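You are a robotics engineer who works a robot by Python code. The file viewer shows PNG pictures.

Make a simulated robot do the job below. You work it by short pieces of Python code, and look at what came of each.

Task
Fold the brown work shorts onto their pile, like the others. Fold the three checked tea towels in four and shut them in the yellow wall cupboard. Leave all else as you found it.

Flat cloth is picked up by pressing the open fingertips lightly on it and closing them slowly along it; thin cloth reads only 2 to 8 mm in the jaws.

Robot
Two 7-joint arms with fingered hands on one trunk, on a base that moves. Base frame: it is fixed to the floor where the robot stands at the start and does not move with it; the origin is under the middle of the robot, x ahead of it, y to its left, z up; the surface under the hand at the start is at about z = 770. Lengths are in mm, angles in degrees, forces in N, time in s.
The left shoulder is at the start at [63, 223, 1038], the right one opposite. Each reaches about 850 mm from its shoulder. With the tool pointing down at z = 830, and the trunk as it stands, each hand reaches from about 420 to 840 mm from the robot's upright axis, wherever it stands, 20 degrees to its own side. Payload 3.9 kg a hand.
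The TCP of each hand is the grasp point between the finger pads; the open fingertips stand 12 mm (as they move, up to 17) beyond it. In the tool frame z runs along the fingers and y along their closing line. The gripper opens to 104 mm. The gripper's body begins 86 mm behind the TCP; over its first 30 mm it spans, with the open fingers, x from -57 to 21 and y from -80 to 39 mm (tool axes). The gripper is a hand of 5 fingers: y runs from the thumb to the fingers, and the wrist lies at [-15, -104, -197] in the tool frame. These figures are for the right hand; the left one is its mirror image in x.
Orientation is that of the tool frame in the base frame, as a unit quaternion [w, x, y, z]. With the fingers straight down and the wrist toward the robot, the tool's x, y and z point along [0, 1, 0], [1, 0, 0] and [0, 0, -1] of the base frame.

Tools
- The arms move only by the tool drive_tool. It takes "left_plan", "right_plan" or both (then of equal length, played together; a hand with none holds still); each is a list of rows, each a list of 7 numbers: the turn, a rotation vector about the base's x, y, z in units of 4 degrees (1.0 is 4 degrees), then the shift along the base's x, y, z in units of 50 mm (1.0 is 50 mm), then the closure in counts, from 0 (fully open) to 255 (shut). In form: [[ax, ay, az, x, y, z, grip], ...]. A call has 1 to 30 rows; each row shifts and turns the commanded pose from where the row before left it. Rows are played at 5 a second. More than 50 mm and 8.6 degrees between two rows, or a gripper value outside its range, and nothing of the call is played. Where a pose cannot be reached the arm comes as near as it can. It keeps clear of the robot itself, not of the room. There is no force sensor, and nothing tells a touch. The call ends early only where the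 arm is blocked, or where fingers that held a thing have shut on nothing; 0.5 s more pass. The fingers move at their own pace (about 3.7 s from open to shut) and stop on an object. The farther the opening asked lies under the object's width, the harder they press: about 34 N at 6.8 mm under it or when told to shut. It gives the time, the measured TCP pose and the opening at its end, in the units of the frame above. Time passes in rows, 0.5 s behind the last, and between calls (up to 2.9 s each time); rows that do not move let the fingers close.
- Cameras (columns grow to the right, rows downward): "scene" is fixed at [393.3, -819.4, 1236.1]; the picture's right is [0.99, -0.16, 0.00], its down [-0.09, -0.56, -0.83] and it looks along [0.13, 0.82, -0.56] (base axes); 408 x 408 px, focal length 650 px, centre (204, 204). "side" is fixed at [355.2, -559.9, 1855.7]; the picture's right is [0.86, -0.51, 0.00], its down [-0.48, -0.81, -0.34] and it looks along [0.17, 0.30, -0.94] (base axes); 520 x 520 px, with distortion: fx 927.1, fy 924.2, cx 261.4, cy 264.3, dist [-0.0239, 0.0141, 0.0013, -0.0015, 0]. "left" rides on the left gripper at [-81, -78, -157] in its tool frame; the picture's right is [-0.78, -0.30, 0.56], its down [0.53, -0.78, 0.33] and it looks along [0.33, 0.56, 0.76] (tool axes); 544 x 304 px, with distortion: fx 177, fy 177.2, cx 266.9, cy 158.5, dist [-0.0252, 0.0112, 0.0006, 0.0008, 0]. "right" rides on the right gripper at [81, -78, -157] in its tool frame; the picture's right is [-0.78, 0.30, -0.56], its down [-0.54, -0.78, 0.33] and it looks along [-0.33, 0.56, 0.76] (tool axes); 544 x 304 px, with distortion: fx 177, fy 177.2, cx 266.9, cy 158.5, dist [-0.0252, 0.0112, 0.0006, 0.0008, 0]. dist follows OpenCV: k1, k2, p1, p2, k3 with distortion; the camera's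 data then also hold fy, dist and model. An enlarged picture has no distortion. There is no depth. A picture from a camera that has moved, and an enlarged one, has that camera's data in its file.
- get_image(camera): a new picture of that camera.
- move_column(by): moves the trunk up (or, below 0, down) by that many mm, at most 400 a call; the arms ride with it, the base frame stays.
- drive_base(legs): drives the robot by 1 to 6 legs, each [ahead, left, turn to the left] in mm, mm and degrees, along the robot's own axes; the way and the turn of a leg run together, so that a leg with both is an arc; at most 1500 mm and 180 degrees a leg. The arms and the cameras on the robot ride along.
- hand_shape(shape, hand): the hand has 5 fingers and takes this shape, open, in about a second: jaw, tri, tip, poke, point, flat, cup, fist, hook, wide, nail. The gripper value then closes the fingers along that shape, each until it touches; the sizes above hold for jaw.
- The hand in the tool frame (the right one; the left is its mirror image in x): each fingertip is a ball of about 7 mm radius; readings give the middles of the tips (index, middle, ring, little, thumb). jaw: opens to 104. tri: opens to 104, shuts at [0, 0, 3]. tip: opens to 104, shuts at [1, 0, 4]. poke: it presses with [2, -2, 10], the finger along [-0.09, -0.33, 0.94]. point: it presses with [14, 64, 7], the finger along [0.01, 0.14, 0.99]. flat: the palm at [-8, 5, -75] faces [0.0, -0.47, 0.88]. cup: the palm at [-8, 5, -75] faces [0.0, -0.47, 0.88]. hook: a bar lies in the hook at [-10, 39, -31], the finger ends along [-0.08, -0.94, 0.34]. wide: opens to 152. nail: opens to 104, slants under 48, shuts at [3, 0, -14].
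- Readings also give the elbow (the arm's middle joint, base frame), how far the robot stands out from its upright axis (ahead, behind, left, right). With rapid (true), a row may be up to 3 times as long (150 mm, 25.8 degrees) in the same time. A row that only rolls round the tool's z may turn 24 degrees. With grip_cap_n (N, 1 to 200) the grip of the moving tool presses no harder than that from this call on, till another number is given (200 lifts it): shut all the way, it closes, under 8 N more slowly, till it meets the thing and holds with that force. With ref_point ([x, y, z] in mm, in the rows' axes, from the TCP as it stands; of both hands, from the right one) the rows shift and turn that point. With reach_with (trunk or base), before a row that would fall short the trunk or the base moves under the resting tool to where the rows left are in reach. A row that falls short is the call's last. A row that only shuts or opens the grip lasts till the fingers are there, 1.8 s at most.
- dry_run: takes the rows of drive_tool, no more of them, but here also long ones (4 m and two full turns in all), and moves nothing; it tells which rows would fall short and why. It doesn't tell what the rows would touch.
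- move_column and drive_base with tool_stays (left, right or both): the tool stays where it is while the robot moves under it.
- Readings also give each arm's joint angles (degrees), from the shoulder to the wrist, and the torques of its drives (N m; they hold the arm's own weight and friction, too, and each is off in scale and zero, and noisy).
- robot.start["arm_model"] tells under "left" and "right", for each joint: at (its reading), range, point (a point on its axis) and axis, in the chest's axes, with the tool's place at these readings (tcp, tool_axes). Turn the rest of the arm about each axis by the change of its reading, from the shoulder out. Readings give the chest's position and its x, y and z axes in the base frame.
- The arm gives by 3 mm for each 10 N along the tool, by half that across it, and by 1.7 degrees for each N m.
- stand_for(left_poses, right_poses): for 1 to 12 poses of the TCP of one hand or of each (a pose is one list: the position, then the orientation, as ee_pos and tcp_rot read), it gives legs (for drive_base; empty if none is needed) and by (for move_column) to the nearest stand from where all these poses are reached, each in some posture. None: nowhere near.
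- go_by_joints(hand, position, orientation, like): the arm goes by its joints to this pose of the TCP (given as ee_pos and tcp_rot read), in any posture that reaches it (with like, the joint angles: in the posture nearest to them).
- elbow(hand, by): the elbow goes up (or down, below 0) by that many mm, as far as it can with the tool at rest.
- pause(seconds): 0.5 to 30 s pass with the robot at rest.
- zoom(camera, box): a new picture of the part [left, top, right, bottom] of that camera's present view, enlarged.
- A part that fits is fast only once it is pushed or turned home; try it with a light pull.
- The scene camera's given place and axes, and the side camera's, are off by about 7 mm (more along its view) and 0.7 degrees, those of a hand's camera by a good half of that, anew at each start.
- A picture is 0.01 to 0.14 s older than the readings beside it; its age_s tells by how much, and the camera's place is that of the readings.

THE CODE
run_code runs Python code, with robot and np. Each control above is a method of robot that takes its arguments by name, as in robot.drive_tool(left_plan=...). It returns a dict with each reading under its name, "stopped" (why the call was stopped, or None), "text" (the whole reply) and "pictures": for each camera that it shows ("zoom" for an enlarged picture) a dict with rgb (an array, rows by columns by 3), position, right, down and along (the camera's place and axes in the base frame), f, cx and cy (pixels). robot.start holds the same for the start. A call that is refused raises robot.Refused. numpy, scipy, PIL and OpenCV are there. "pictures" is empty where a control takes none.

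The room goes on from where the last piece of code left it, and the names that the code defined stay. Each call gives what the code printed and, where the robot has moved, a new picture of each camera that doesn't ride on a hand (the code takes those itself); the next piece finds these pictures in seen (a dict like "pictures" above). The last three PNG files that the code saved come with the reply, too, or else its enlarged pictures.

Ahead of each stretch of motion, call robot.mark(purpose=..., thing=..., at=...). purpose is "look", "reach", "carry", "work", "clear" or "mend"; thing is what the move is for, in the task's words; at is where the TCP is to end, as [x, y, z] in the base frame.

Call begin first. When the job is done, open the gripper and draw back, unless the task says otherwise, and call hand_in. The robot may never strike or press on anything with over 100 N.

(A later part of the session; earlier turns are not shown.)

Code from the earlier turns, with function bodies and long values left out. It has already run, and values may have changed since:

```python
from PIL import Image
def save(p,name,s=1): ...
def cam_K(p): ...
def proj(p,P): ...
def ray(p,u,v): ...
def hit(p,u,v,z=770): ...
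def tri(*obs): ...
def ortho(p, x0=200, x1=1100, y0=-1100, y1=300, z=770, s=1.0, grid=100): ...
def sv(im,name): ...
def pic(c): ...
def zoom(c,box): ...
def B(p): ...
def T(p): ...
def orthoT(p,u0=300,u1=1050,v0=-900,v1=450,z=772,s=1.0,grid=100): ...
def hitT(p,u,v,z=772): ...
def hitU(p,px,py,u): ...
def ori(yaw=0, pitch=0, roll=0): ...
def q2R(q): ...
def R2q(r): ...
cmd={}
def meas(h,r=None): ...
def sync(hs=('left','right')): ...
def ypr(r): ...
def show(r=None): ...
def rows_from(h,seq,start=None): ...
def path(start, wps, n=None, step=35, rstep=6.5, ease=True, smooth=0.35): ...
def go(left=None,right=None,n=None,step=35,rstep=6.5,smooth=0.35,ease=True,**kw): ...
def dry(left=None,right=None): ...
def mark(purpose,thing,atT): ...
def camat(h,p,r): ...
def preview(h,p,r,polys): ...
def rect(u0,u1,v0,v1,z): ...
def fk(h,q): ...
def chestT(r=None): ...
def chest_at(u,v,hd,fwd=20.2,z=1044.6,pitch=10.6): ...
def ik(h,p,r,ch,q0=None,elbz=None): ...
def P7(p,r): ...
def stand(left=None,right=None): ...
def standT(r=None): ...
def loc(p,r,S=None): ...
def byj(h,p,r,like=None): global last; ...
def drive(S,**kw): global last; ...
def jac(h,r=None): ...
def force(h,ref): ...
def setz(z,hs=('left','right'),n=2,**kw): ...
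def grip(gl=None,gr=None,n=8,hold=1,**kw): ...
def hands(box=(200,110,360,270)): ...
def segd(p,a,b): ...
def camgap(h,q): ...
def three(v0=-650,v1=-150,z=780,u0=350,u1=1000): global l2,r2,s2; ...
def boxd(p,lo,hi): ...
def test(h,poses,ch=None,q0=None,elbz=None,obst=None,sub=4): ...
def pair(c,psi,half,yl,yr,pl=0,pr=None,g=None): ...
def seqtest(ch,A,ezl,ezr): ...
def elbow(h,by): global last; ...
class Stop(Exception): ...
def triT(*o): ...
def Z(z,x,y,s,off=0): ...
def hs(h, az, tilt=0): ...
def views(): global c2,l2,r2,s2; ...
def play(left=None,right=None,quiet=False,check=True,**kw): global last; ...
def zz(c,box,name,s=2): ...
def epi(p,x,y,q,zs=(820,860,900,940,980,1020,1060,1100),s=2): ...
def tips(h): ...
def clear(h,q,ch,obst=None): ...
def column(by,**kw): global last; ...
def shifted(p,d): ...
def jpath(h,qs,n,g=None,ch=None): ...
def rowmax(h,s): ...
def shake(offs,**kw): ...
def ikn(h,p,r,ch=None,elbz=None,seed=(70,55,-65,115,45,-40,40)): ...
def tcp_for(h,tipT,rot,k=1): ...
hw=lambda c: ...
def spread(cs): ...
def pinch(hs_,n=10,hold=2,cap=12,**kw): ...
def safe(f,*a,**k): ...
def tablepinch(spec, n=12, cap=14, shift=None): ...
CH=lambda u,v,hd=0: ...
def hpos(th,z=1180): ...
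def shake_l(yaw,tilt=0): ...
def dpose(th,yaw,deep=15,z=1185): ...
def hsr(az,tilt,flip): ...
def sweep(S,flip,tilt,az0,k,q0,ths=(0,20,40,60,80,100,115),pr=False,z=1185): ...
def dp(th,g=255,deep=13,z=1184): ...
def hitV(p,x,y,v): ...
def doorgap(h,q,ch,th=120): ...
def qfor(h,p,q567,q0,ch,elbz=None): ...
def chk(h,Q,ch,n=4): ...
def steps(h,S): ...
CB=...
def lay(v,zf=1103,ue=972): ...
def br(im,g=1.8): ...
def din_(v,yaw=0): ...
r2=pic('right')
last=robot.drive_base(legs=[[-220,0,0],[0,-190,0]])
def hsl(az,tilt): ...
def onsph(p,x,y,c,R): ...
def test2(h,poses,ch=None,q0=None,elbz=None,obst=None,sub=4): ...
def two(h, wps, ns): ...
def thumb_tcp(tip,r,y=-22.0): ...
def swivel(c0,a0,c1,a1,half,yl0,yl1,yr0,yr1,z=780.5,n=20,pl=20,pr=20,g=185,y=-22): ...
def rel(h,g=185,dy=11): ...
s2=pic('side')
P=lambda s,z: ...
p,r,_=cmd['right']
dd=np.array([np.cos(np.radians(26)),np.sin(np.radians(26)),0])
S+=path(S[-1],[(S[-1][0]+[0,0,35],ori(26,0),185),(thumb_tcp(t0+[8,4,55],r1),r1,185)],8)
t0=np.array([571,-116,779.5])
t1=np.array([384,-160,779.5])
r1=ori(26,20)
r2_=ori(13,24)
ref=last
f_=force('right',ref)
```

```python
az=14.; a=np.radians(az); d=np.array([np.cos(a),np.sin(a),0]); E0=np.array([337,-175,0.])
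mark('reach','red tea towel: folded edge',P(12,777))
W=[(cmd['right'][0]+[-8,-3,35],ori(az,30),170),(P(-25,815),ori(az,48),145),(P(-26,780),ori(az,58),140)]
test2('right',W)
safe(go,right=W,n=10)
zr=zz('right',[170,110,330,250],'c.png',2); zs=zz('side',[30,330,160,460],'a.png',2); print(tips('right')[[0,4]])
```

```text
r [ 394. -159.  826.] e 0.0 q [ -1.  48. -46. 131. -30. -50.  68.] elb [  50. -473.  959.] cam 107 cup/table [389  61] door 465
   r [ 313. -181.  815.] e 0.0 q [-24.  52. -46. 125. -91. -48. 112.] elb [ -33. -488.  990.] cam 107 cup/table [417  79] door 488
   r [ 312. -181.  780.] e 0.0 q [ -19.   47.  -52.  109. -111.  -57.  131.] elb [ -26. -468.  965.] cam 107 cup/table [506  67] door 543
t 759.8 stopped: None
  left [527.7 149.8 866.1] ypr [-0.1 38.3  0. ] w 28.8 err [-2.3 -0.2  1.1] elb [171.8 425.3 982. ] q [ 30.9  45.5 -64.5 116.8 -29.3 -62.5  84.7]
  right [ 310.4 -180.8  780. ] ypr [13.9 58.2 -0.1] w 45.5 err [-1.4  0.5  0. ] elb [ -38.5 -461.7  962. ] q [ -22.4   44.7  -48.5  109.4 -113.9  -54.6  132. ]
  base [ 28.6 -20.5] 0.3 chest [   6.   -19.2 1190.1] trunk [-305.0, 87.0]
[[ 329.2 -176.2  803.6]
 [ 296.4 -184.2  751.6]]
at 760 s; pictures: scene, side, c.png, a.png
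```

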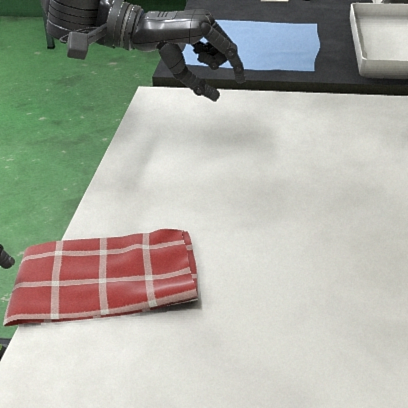

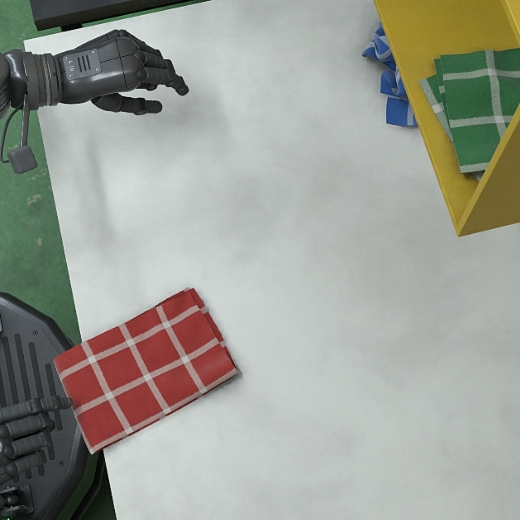

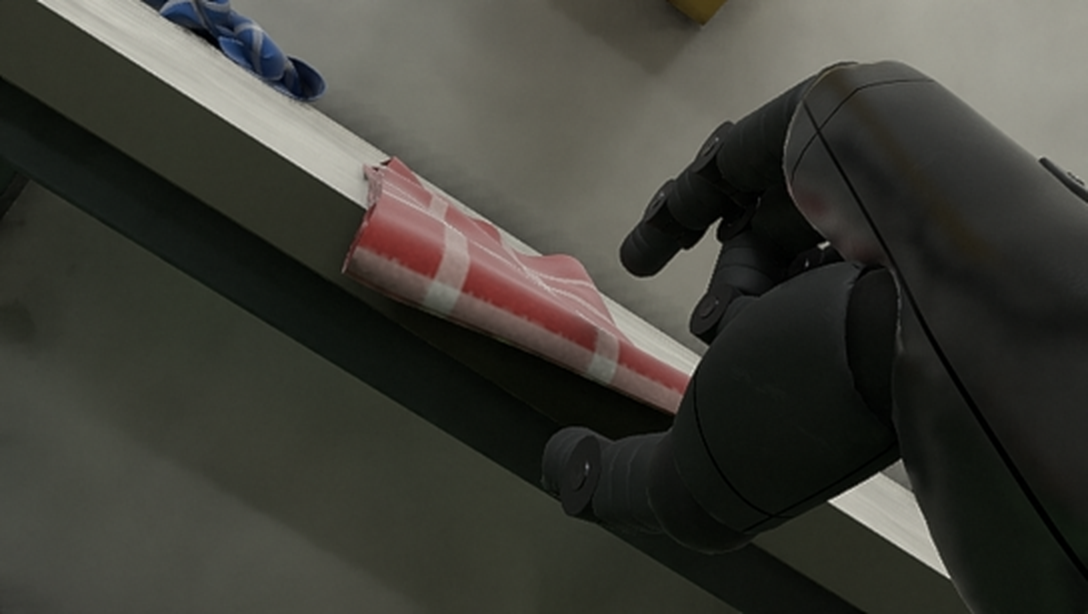

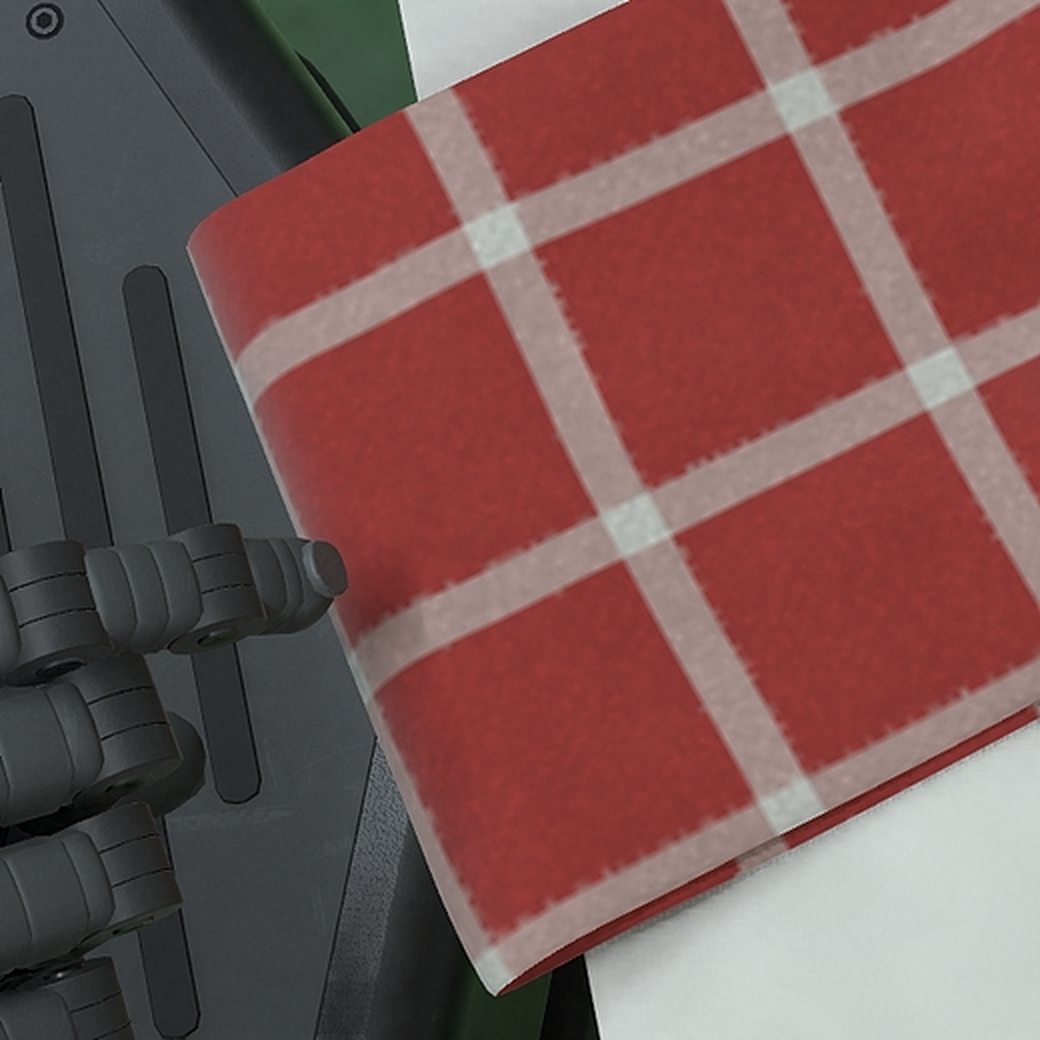

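```python
r_=ori(az,58)
S=path(cmd['right'],[((330,-177,774),r_,140),((351.5,-172,773),r_,145)],4,smooth=0.2)
S+=[(np.array([351.5-2*i/6,-172-0.5*i/6,773+5*i/6]),r_,145+110*i/6) for i in range(1,7)]; S+=[S[-1]]*3
safe(play,right=S,grip_cap_n=14); cmd['right']=S[-1]
zr=zz('right',[170,110,330,250],'c.png',2); print(tips('right')[[0,4]])
R=[((368,-167,845),ori(az,42),255),((430,-140,970),ori(10,25),255),((500,-75,1110),ori(4,22),255),((545,-37,1158),ori(2,22),255)]
q=test2('right',R)
ch=CH(135,65)
test2('right',[((650,48,1158),ori(2,22),255),((745,48,1146),ori(2,26),255),((830,48,1136),ori(2,30),255),((930,48,1124),ori(2,33),255)],ch=ch,q0=q)
print(doorgap('left',np.array(last['left_joint angles']),ch),clear('left',np.array(last['left_joint angles']),ch,CB))
```

```text
t 764.5 stopped: None
  left [527.8 149.9 866. ] ypr [-0.1 38.3  0. ] w 28.8 err [-2.2 -0.1  1. ] elb [171.8 425.3 982. ] q [ 30.9  45.5 -64.5 116.8 -29.3 -62.5  84.7]
  right [ 348.9 -172.5  777.6] ypr [13.8 58.1 -0.1] w 11.2 err [-0.6 -0.  -0.4] elb [ -20.9 -450.5  945. ] q [ -17.2   41.9  -47.6  107.3 -111.   -50.1  131. ]
  base [ 28.6 -20.5] 0.3 chest [   6.2  -19.1 1190.1] trunk [-305.0, 87.0]
[[ 354.  -167.5  783.4]
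 [ 345.4 -171.8  770.8]]
   r [ 368. -167.  845.] e 0.0 q [-13.  50. -44. 132. -59. -44.  87.] elb [   5. -482.  972.] cam 107 cup/table [426  60] door 487
   r [ 430. -140.  970.] e 11.9 q [ 18.  27. -32. 142.   2. -86.  36.] elb [ 146. -382.  911.] cam 107 cup/table [301  53] door 381
   r [ 500.  -75. 1110.] e 0.0 q [  58.   12.  -40.  126.   11. -113.   44.] elb [ 322. -297. 1022.] cam 107 cup/table [248  79] door 281
   r [ 545.  -37. 1158.] e 0.0 q [  68.    5.  -41.  111.   10. -112.   43.] elb [ 352. -254. 1072.] cam 107 cup/table [211 196] door 224
   r [ 650.   48. 1158.] e 0.0 q [  68.    4.  -41.  111.   10. -112.   43.] elb [ 459. -169. 1072.] cam 107 cup/table [117 231] door 98
   r [ 745.   48. 1146.] e 0.0 q [ 69.   5. -41.  94.   8. -92.  41.] elb [ 460. -173. 1075.] cam 107 cup/table [ 73 231] door 55
   r [ 830.   48. 1136.] e 0.0 q [ 72.   3. -42.  74.   6. -74.  40.] elb [ 466. -160. 1092.] cam 107 cup/table [ 42 238] door 16
   r [ 930.   48. 1124.] e 0.0 q [ 83.  -6. -42.  35.   6. -47.  38.] elb [ 475. -107. 1154.] cam 107 cup/table [ 10 262] door 5
88 (197, 101)
at 765 s; pictures: scene, side, c.png
```

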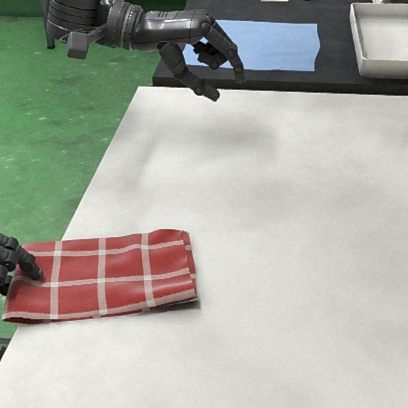

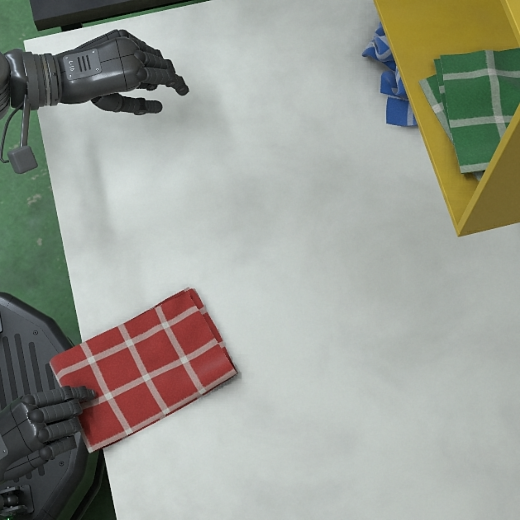

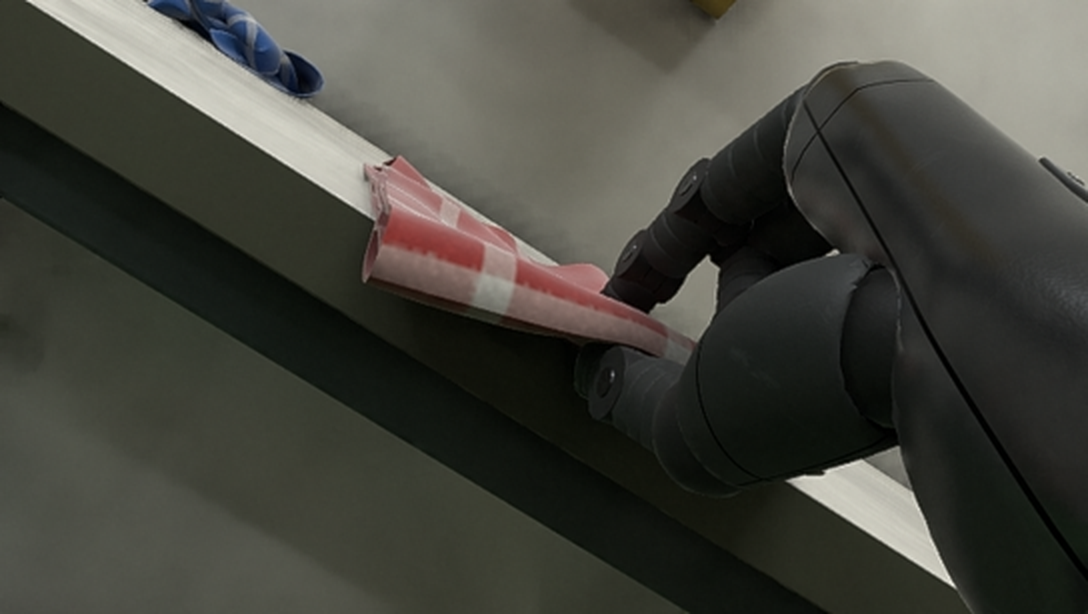

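```python
mark('carry','red tea towel into the yellow cupboard',(930,48,1124))
R=[((378,-165,850),ori(az,42),255),((465,-135,965),ori(12,25),255),((530,-70,1095),ori(6,24),255),((555,-37,1158),ori(4,24),255)]
q=test2('right',R)
ch=CH(135,65)
test2('right',[((660,48,1158),ori(4,24),255),((745,48,1146),ori(4,26),255),((830,48,1136),ori(4,30),255),((930,48,1124),ori(4,33),255)],ch=ch,q0=q)
```

```text
r [ 378. -165.  850.] e 0.0 q [-10.  50. -45. 132. -56. -44.  86.] elb [  14. -481.  970.] cam 107 cup/table [415  59] door 479
   r [ 465. -135.  965.] e 0.0 q [ 32.  41. -46. 137.   7. -79.  52.] elb [ 190. -443.  976.] cam 107 cup/table [275  83] door 367
   r [ 530.  -70. 1095.] e 0.0 q [  59.   18.  -45.  122.   14. -102.   48.] elb [ 321. -329. 1034.] cam 107 cup/table [219 101] door 262
   r [ 555.  -37. 1158.] e 0.0 q [  70.   10.  -45.  110.   15. -106.   47.] elb [ 354. -281. 1085.] cam 107 cup/table [204 201] door 221
   r [ 660.   48. 1158.] e 0.0 q [  70.    9.  -45.  111.   15. -106.   47.] elb [ 461. -196. 1085.] cam 107 cup/table [113 244] door 95
   r [ 745.   48. 1146.] e 0.0 q [ 71.   9. -45.  94.  14. -90.  44.] elb [ 463. -193. 1089.] cam 107 cup/table [ 72 245] door 60
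   r [ 830.   48. 1136.] e 0.0 q [ 74.   6. -46.  75.  11. -72.  42.] elb [ 468. -176. 1103.] cam 107 cup/table [ 47 251] door 22
   r [ 930.   48. 1124.] e 0.0 q [ 83.  -4. -46.  36.  12. -45.  37.] elb [ 477. -117. 1157.] cam 107 cup/table [ 16 271] door 11
at 765 s; pictures: none, as the robot has not moved
```

```python
safe(go,right=R,n=17)
if last['right_opening']>1 if 'right_opening' in last else True:
    drive((135,65,0))
views(); zr=zz('right',[130,100,350,300],'c.png',2)
```

```text
t 769.2 stopped: None
  left [529.5 150.9 865. ] ypr [-0.  38.2 -0.1] w 28.8 err [-0.5  0.9  0. ] elb [171.8 425.3 982. ] q [ 31.   45.5 -64.5 116.8 -29.2 -62.6  84.7]
  right [ 556.   -34.8 1157.1] ypr [ 4.1 23.9 -0.4] w 9.0 err [ 1.   2.2 -0.9] elb [ 360.1 -295.7 1103. ] q [  73.8   12.2  -48.9  110.5   19.4 -105.3   51.9]
  base [ 28.6 -20.5] 0.3 chest [   8.5  -17.8 1189.7] trunk [-305.0, 87.0]
t 771.1 stopped: None
  left [637.9 234.6 864.3] ypr [-0.4 38.1 -0.2] w 28.8 err [0. 0. 0.] elb [280.3 510.8 982. ] q [ 31.   45.5 -64.5 116.8 -29.2 -62.5  84.7]
  right [ 663.8   48.7 1156.4] ypr [ 4.  23.7 -0.2] w 9.0 err [0. 0. 0.] elb [ 466.1 -212.1 1102. ] q [  73.7   12.3  -48.7  110.5   19.5 -105.2   51.9]
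  base [136.6  67. ] 0.2 chest [ 116.3   68.  1189.7] trunk [-304.0, 87.0]
at 772 s; pictures: scene, side, a.png, b.png, c.png
```

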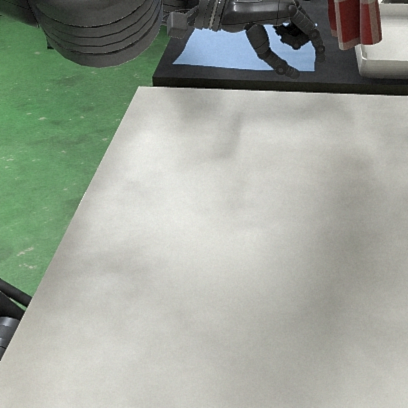

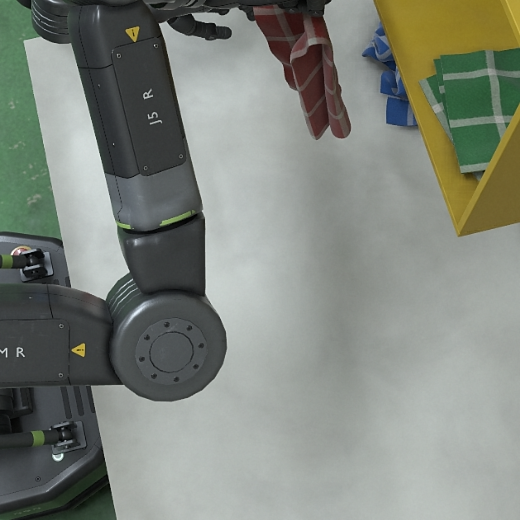

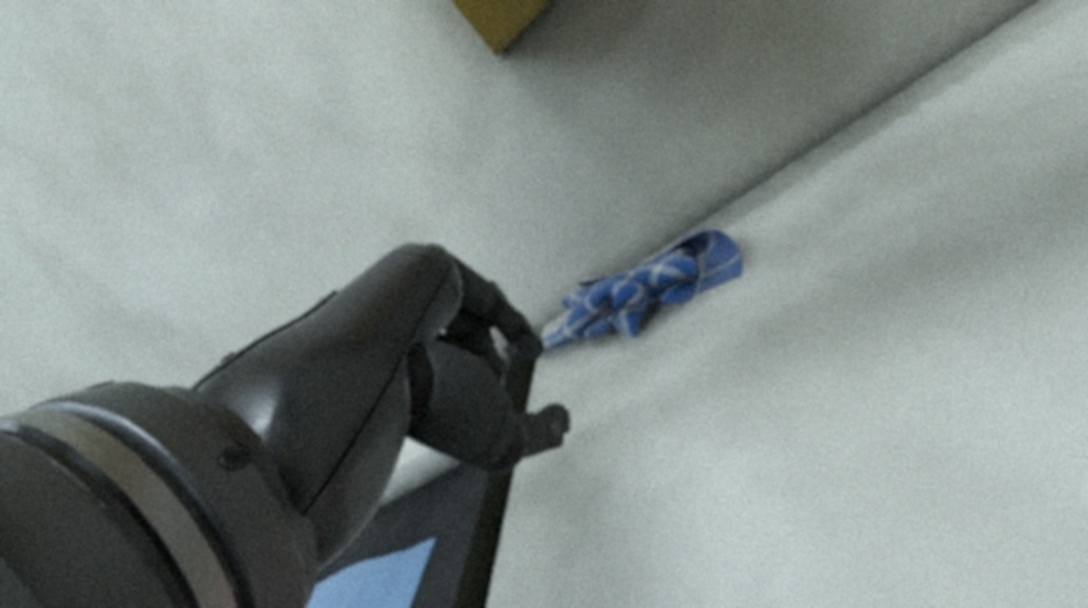

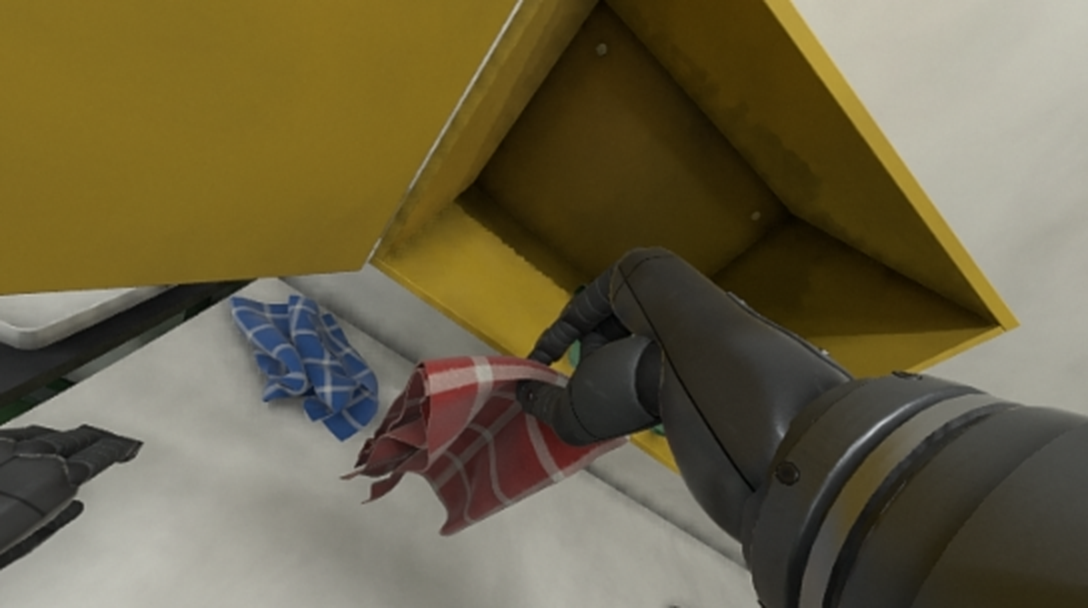

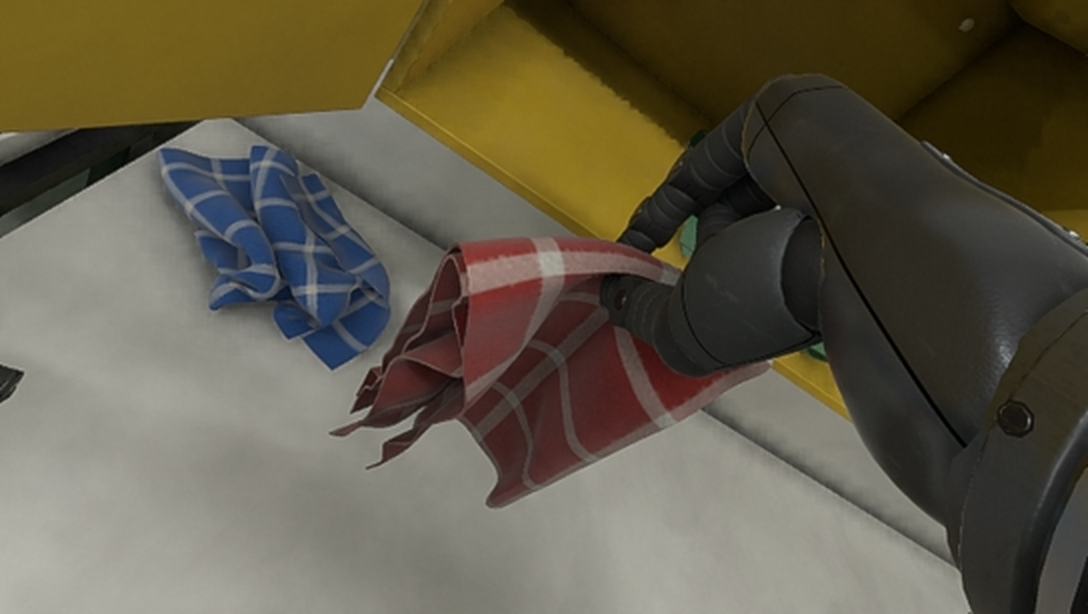

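```python
cmd['right']=(cmd['right'][0],cmd['right'][1],255)
R=[((745,48,1144),ori(4,25),255),((830,48,1134),ori(4,28),255),((925,48,1124),ori(4,31),255)]
test2('right',R)
safe(go,right=R,n=14)
views(); zr=zz('right',[100,100,350,304],'c.png',2)
```

```text
r [ 745.   48. 1144.] e 0.0 q [ 74.  12. -49.  95.  18. -90.  48.] elb [ 468. -206. 1104.] cam 107 cup/table [ 73 262] door 59
   r [ 830.   48. 1134.] e 0.0 q [ 77.   8. -50.  75.  16. -73.  44.] elb [ 474. -184. 1117.] cam 107 cup/table [ 44 266] door 20
   r [ 925.   48. 1124.] e 0.0 q [ 84.  -2. -50.  39.  16. -48.  38.] elb [ 481. -124. 1160.] cam 107 cup/table [ 15 284] door 10
t 777.4 stopped: None
  left [636.7 233.9 865. ] ypr [-0.4 38.1 -0.1] w 28.8 err [-1.2 -0.6  0.7] elb [280.6 509.8 982. ] q [ 31.   45.5 -64.5 116.8 -29.2 -62.6  84.7]
  right [ 923.9   47.9 1128. ] ypr [ 4.3 31.4  0. ] w 8.8 err [-1.1 -0.1  4. ] elb [ 479.9 -130.  1164. ] q [ 85.1  -1.9 -52.4  39.2  17.9 -48.2  38.6]
  base [136.5  66.9] 0.2 chest [ 114.9   67.6 1189.8] trunk [-304.0, 87.0]
at 778 s; pictures: scene, side, a.png, b.png, c.png
```

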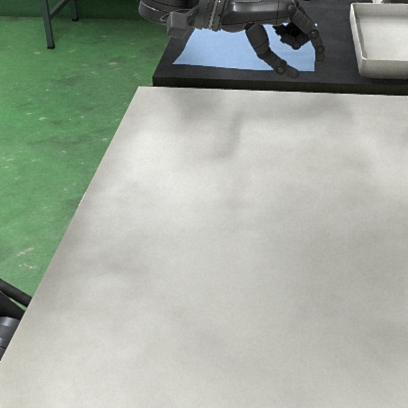

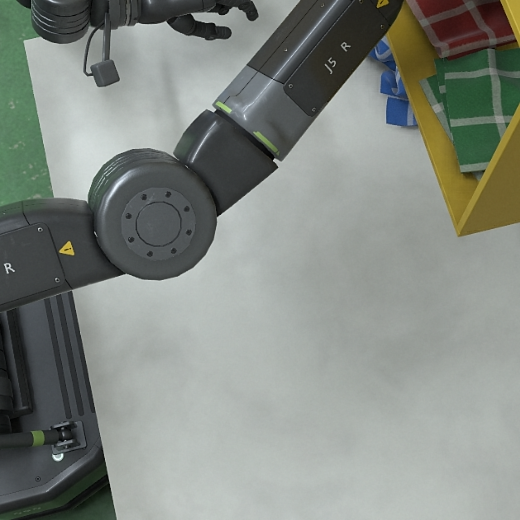

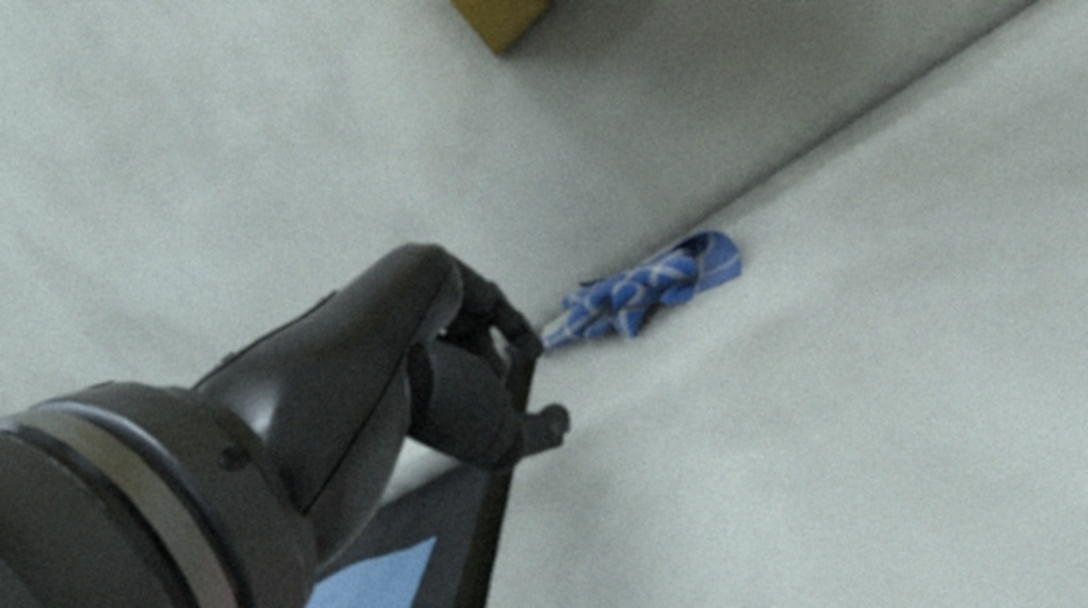

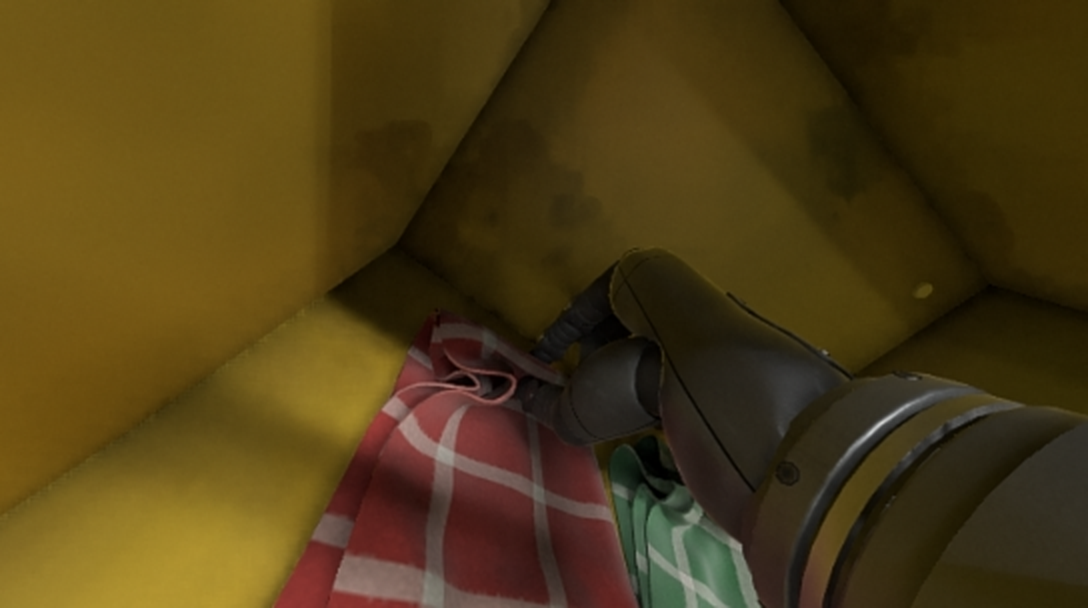

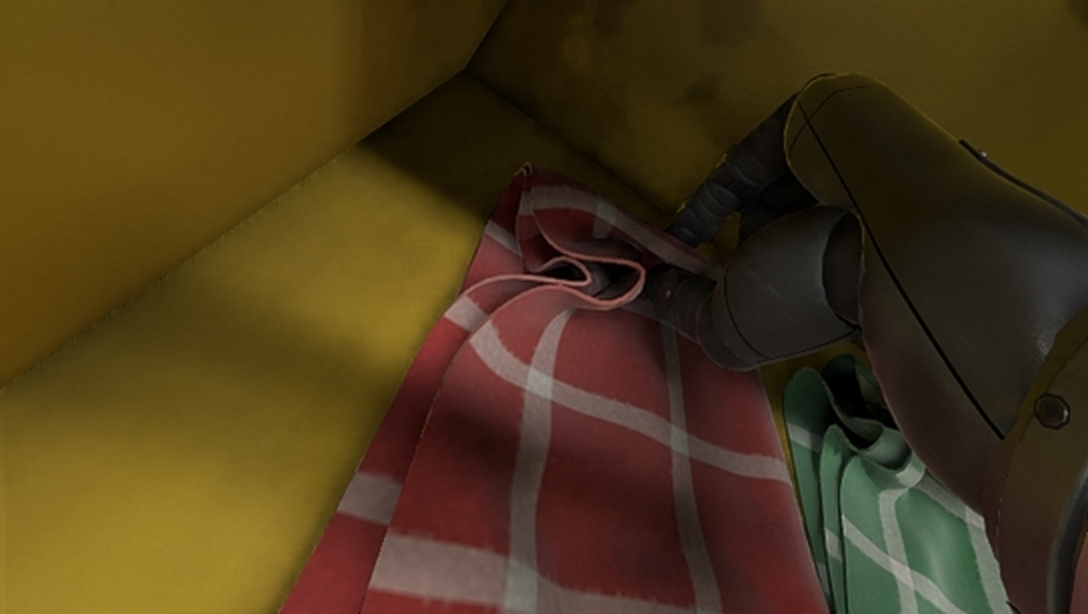

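```python
sv(br(orthoT(r2,720,1010,-120,180,1110,3,50),0.6) if True else 0,'a.png')
zs=zz('side',[380,0,520,140],'b.png',2)
sv(orthoT(zs,720,1010,-120,180,1110,3,50),'b.png')
zr=zz('right',[190,140,290,215],'c.png',2); 
im=Image.open('c.png'); sv(br(np.array(im),0.6),'c.png')
print(tips('right')[[0,4]])
```

```text
[[ 932.3   49.3 1129.4]
 [ 918.1   47.9 1123.1]]
at 778 s; pictures: a.png, b.png, c.png
```

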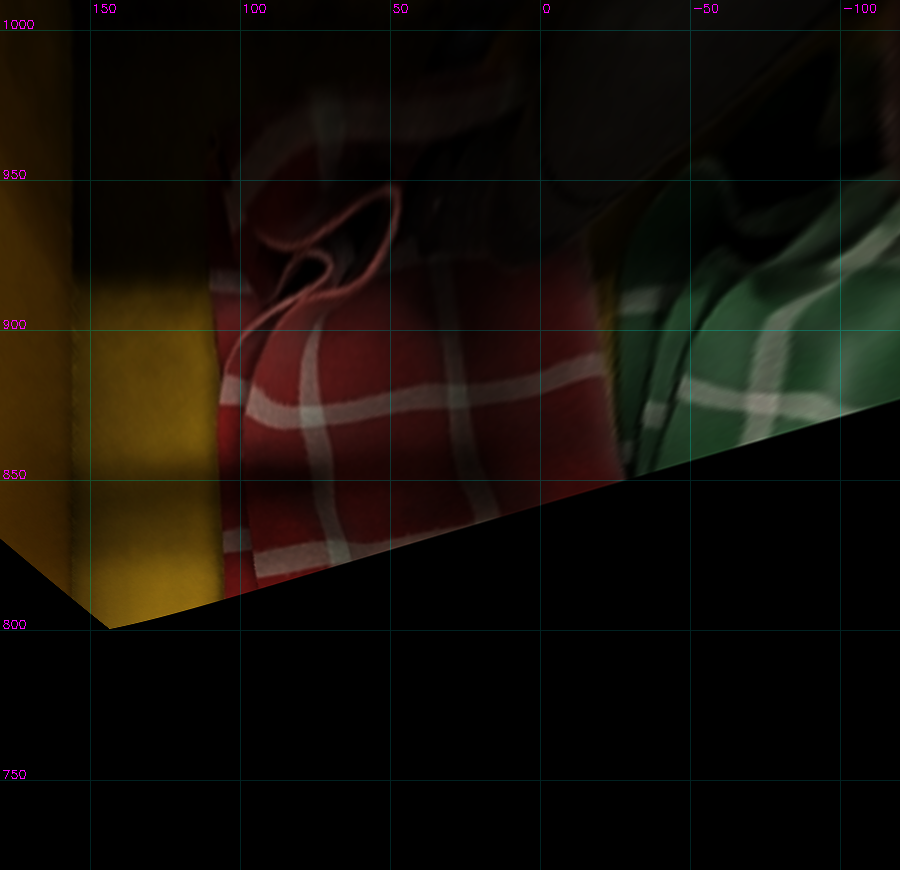

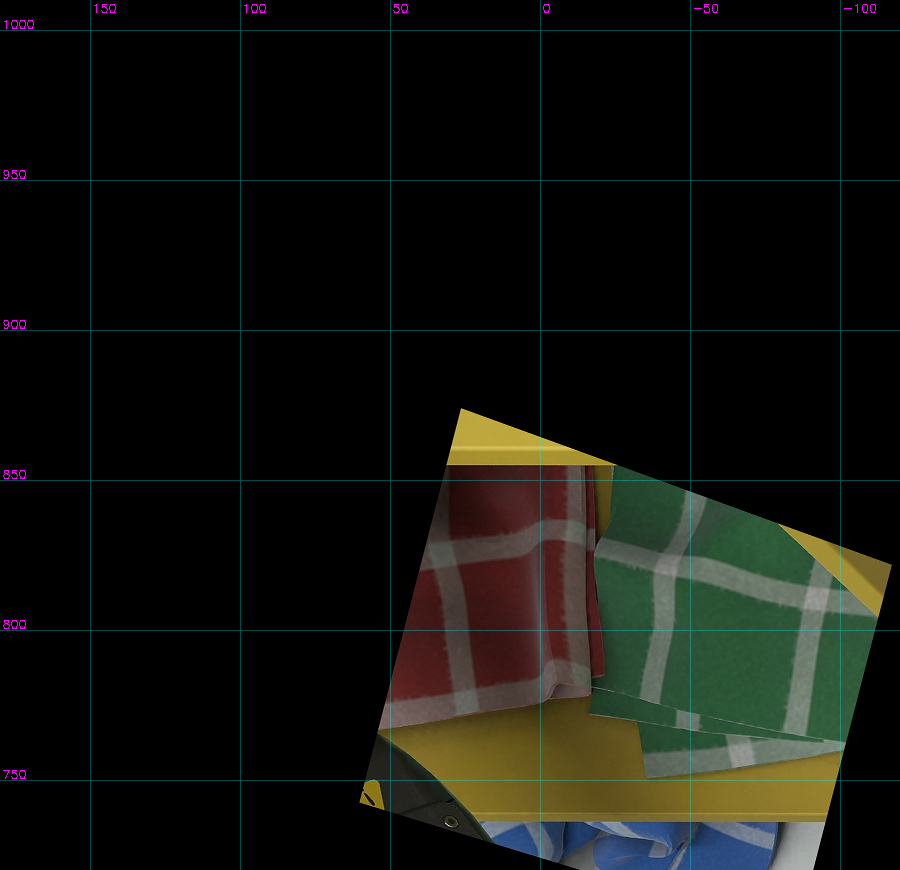

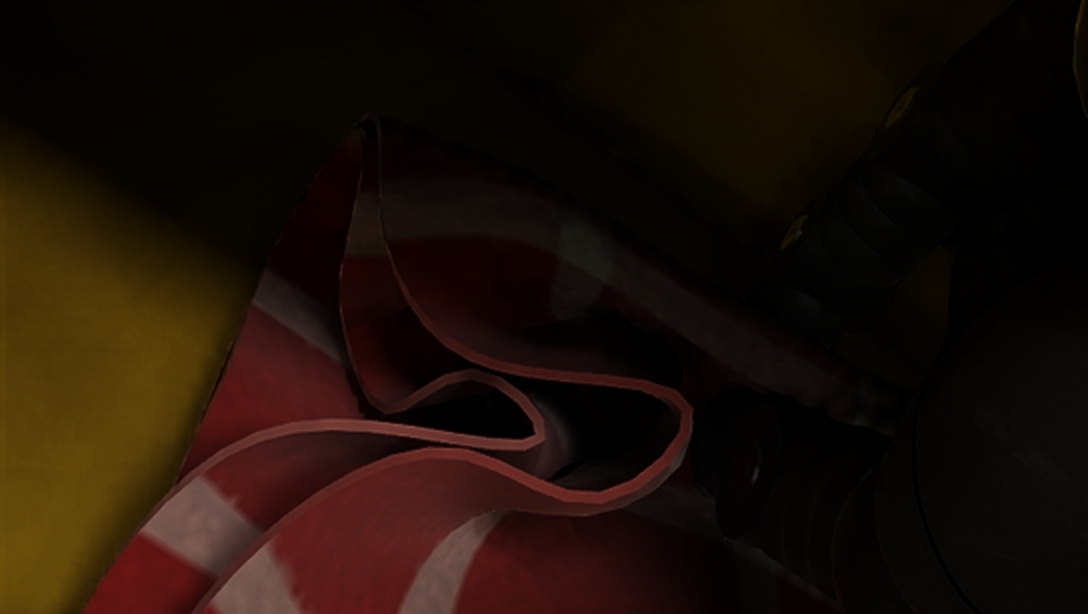

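```python
mark('clear','red tea towel',(880,48,1165))
p,r,_=cmd['right']; p=p+[0,0,3]
S=[(p+r.apply([0,19,0])*min(1,i/6),r,255-100*min(1,i/6)) for i in range(1,8)]
S+=path(S[-1],[(S[-1][0]+[-10,0,16],ori(5,35),155),((880,48,1165),ori(6,36),155)],5)
test2('right',[S[6],S[-1]])
safe(play,right=S)
views(); zr=zz('right',[140,90,360,260],'c.png',2); sv(br(np.array(Image.open('c.png')),1.6),'c.png')
```

```text
r [ 941.   49. 1137.] e 0.0 q [ 91.  -8. -51.  22.  21. -41.  33.] elb [ 476.  -93. 1197.] cam 107 cup/table [ 14 331] door 41
   r [ 880.   48. 1165.] e 0.0 q [ 81.   6. -52.  63.  15. -58.  43.] elb [ 477. -174. 1140.] cam 107 cup/table [ 16 300] door 15
t 781.4 stopped: None
  left [636.9 233.8 865. ] ypr [-0.4 38.1 -0.1] w 28.8 err [-0.9 -0.8  0.7] elb [279.4 510.5 982. ] q [ 30.9  45.6 -64.5 116.9 -29.3 -62.6  84.7]
  right [ 877.9   46.3 1166.4] ypr [ 5.8 36.   0.2] w 38.5 err [-2.1 -1.7  1.4] elb [ 479.2 -199.9 1177. ] q [ 88.   10.8 -67.1  64.   22.8 -56.   53.5]
  base [136.5  66.9] 0.2 chest [ 115.7   67.1 1190.1] trunk [-304.0, 87.0]
at 781 s; pictures: scene, side, a.png, b.png, c.png
```

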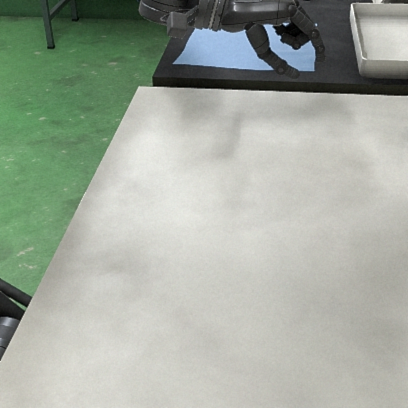

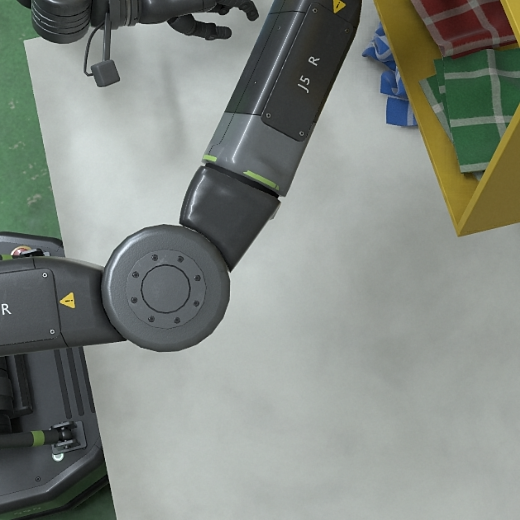

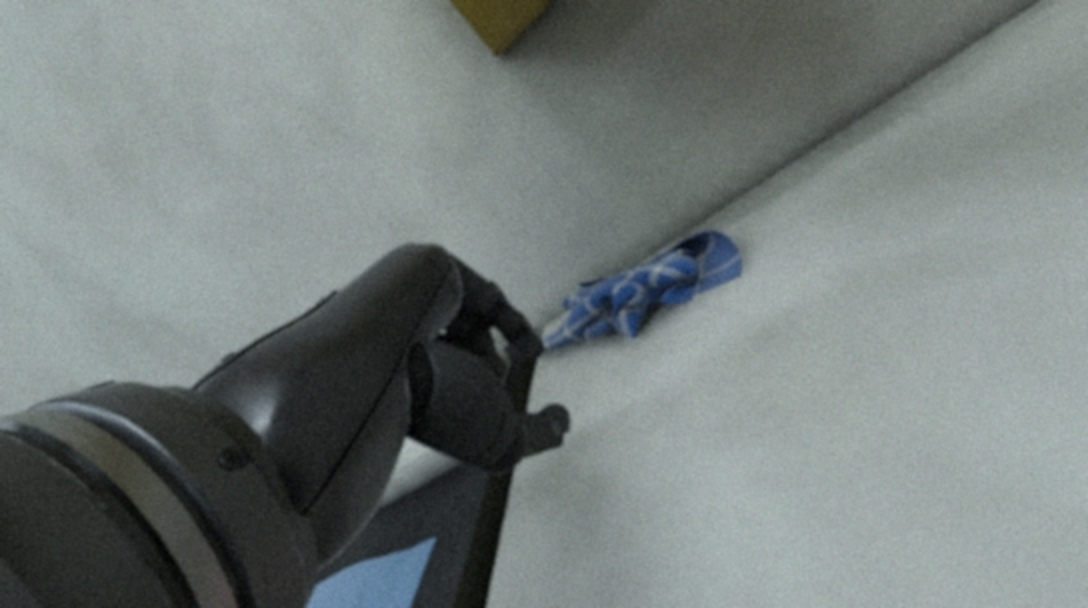

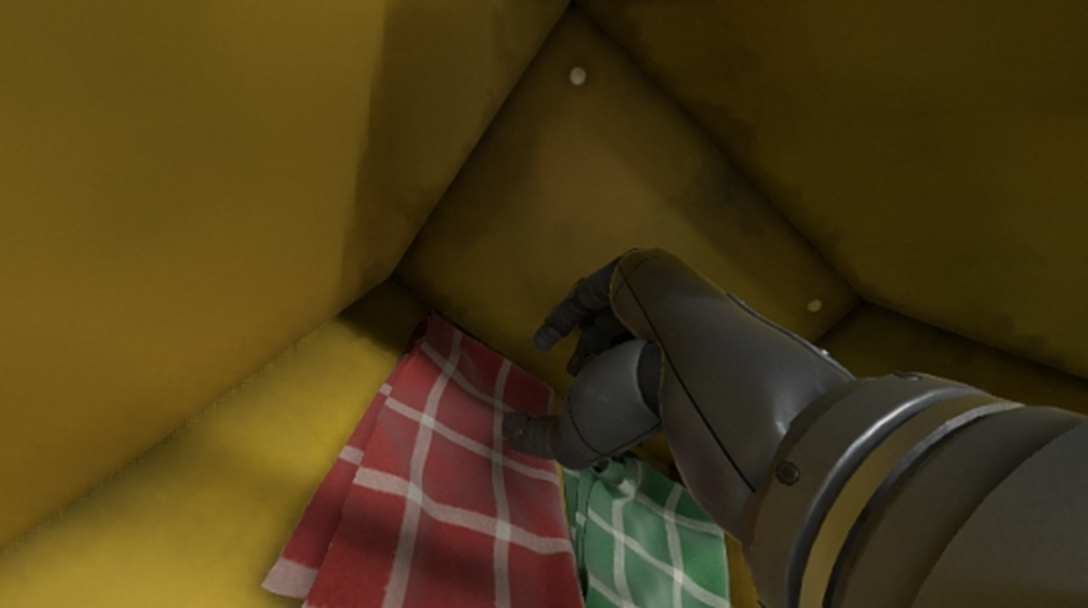

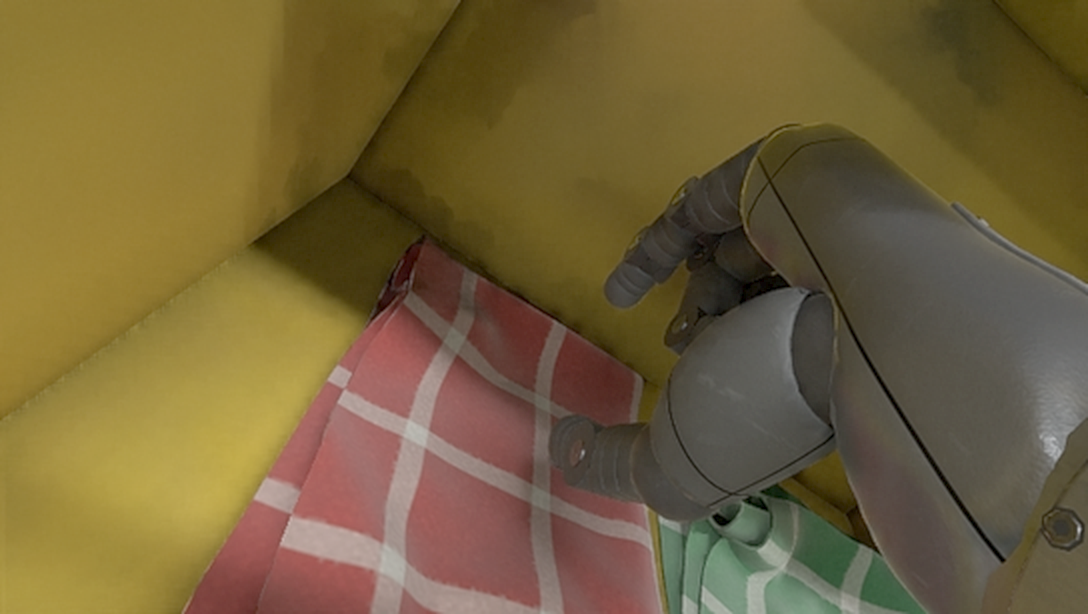

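```python
sv(br(orthoT(r2,720,1010,-200,180,1110,3,50),1.6),'a.png')
R=[((790,40,1175),ori(8,36),150),((690,30,1175),ori(10,32),140)]
test2('right',R)
safe(go,right=R,n=7)
r3=pic('right'); save(r3,'b.png',2)
zr=zz('right',[90,120,230,240],'c.png',2)
```

```text
r [ 790.   40. 1175.] e 0.0 q [ 85.  21. -66.  91.  23. -70.  59.] elb [ 466. -255. 1164.] cam 107 cup/table [ 44 324] door 23
   r [ 690.   30. 1175.] e 0.0 q [ 85.  28. -64. 112.  29. -84.  62.] elb [ 452. -291. 1166.] cam 107 cup/table [ 51 324] door 81
t 783.2 stopped: None
  left [636.8 233.5 865. ] ypr [-0.3 38.2  0. ] w 28.8 err [-1.  -1.1  0.7] elb [279.7 509.5 983. ] q [ 30.9  45.5 -64.5 116.7 -29.3 -62.5  84.8]
  right [ 687.6   28.2 1176.4] ypr [ 9.9 32.1  0. ] w 45.2 err [-2.4 -1.8  1.4] elb [ 451.1 -293.4 1166. ] q [ 85.3  27.7 -63.6 112.6  29.1 -85.   62.3]
  base [136.5  66.9] 0.2 chest [ 115.    66.7 1190.5] trunk [-304.0, 87.0]
at 783 s; pictures: scene, side, a.png, b.png, c.png
```

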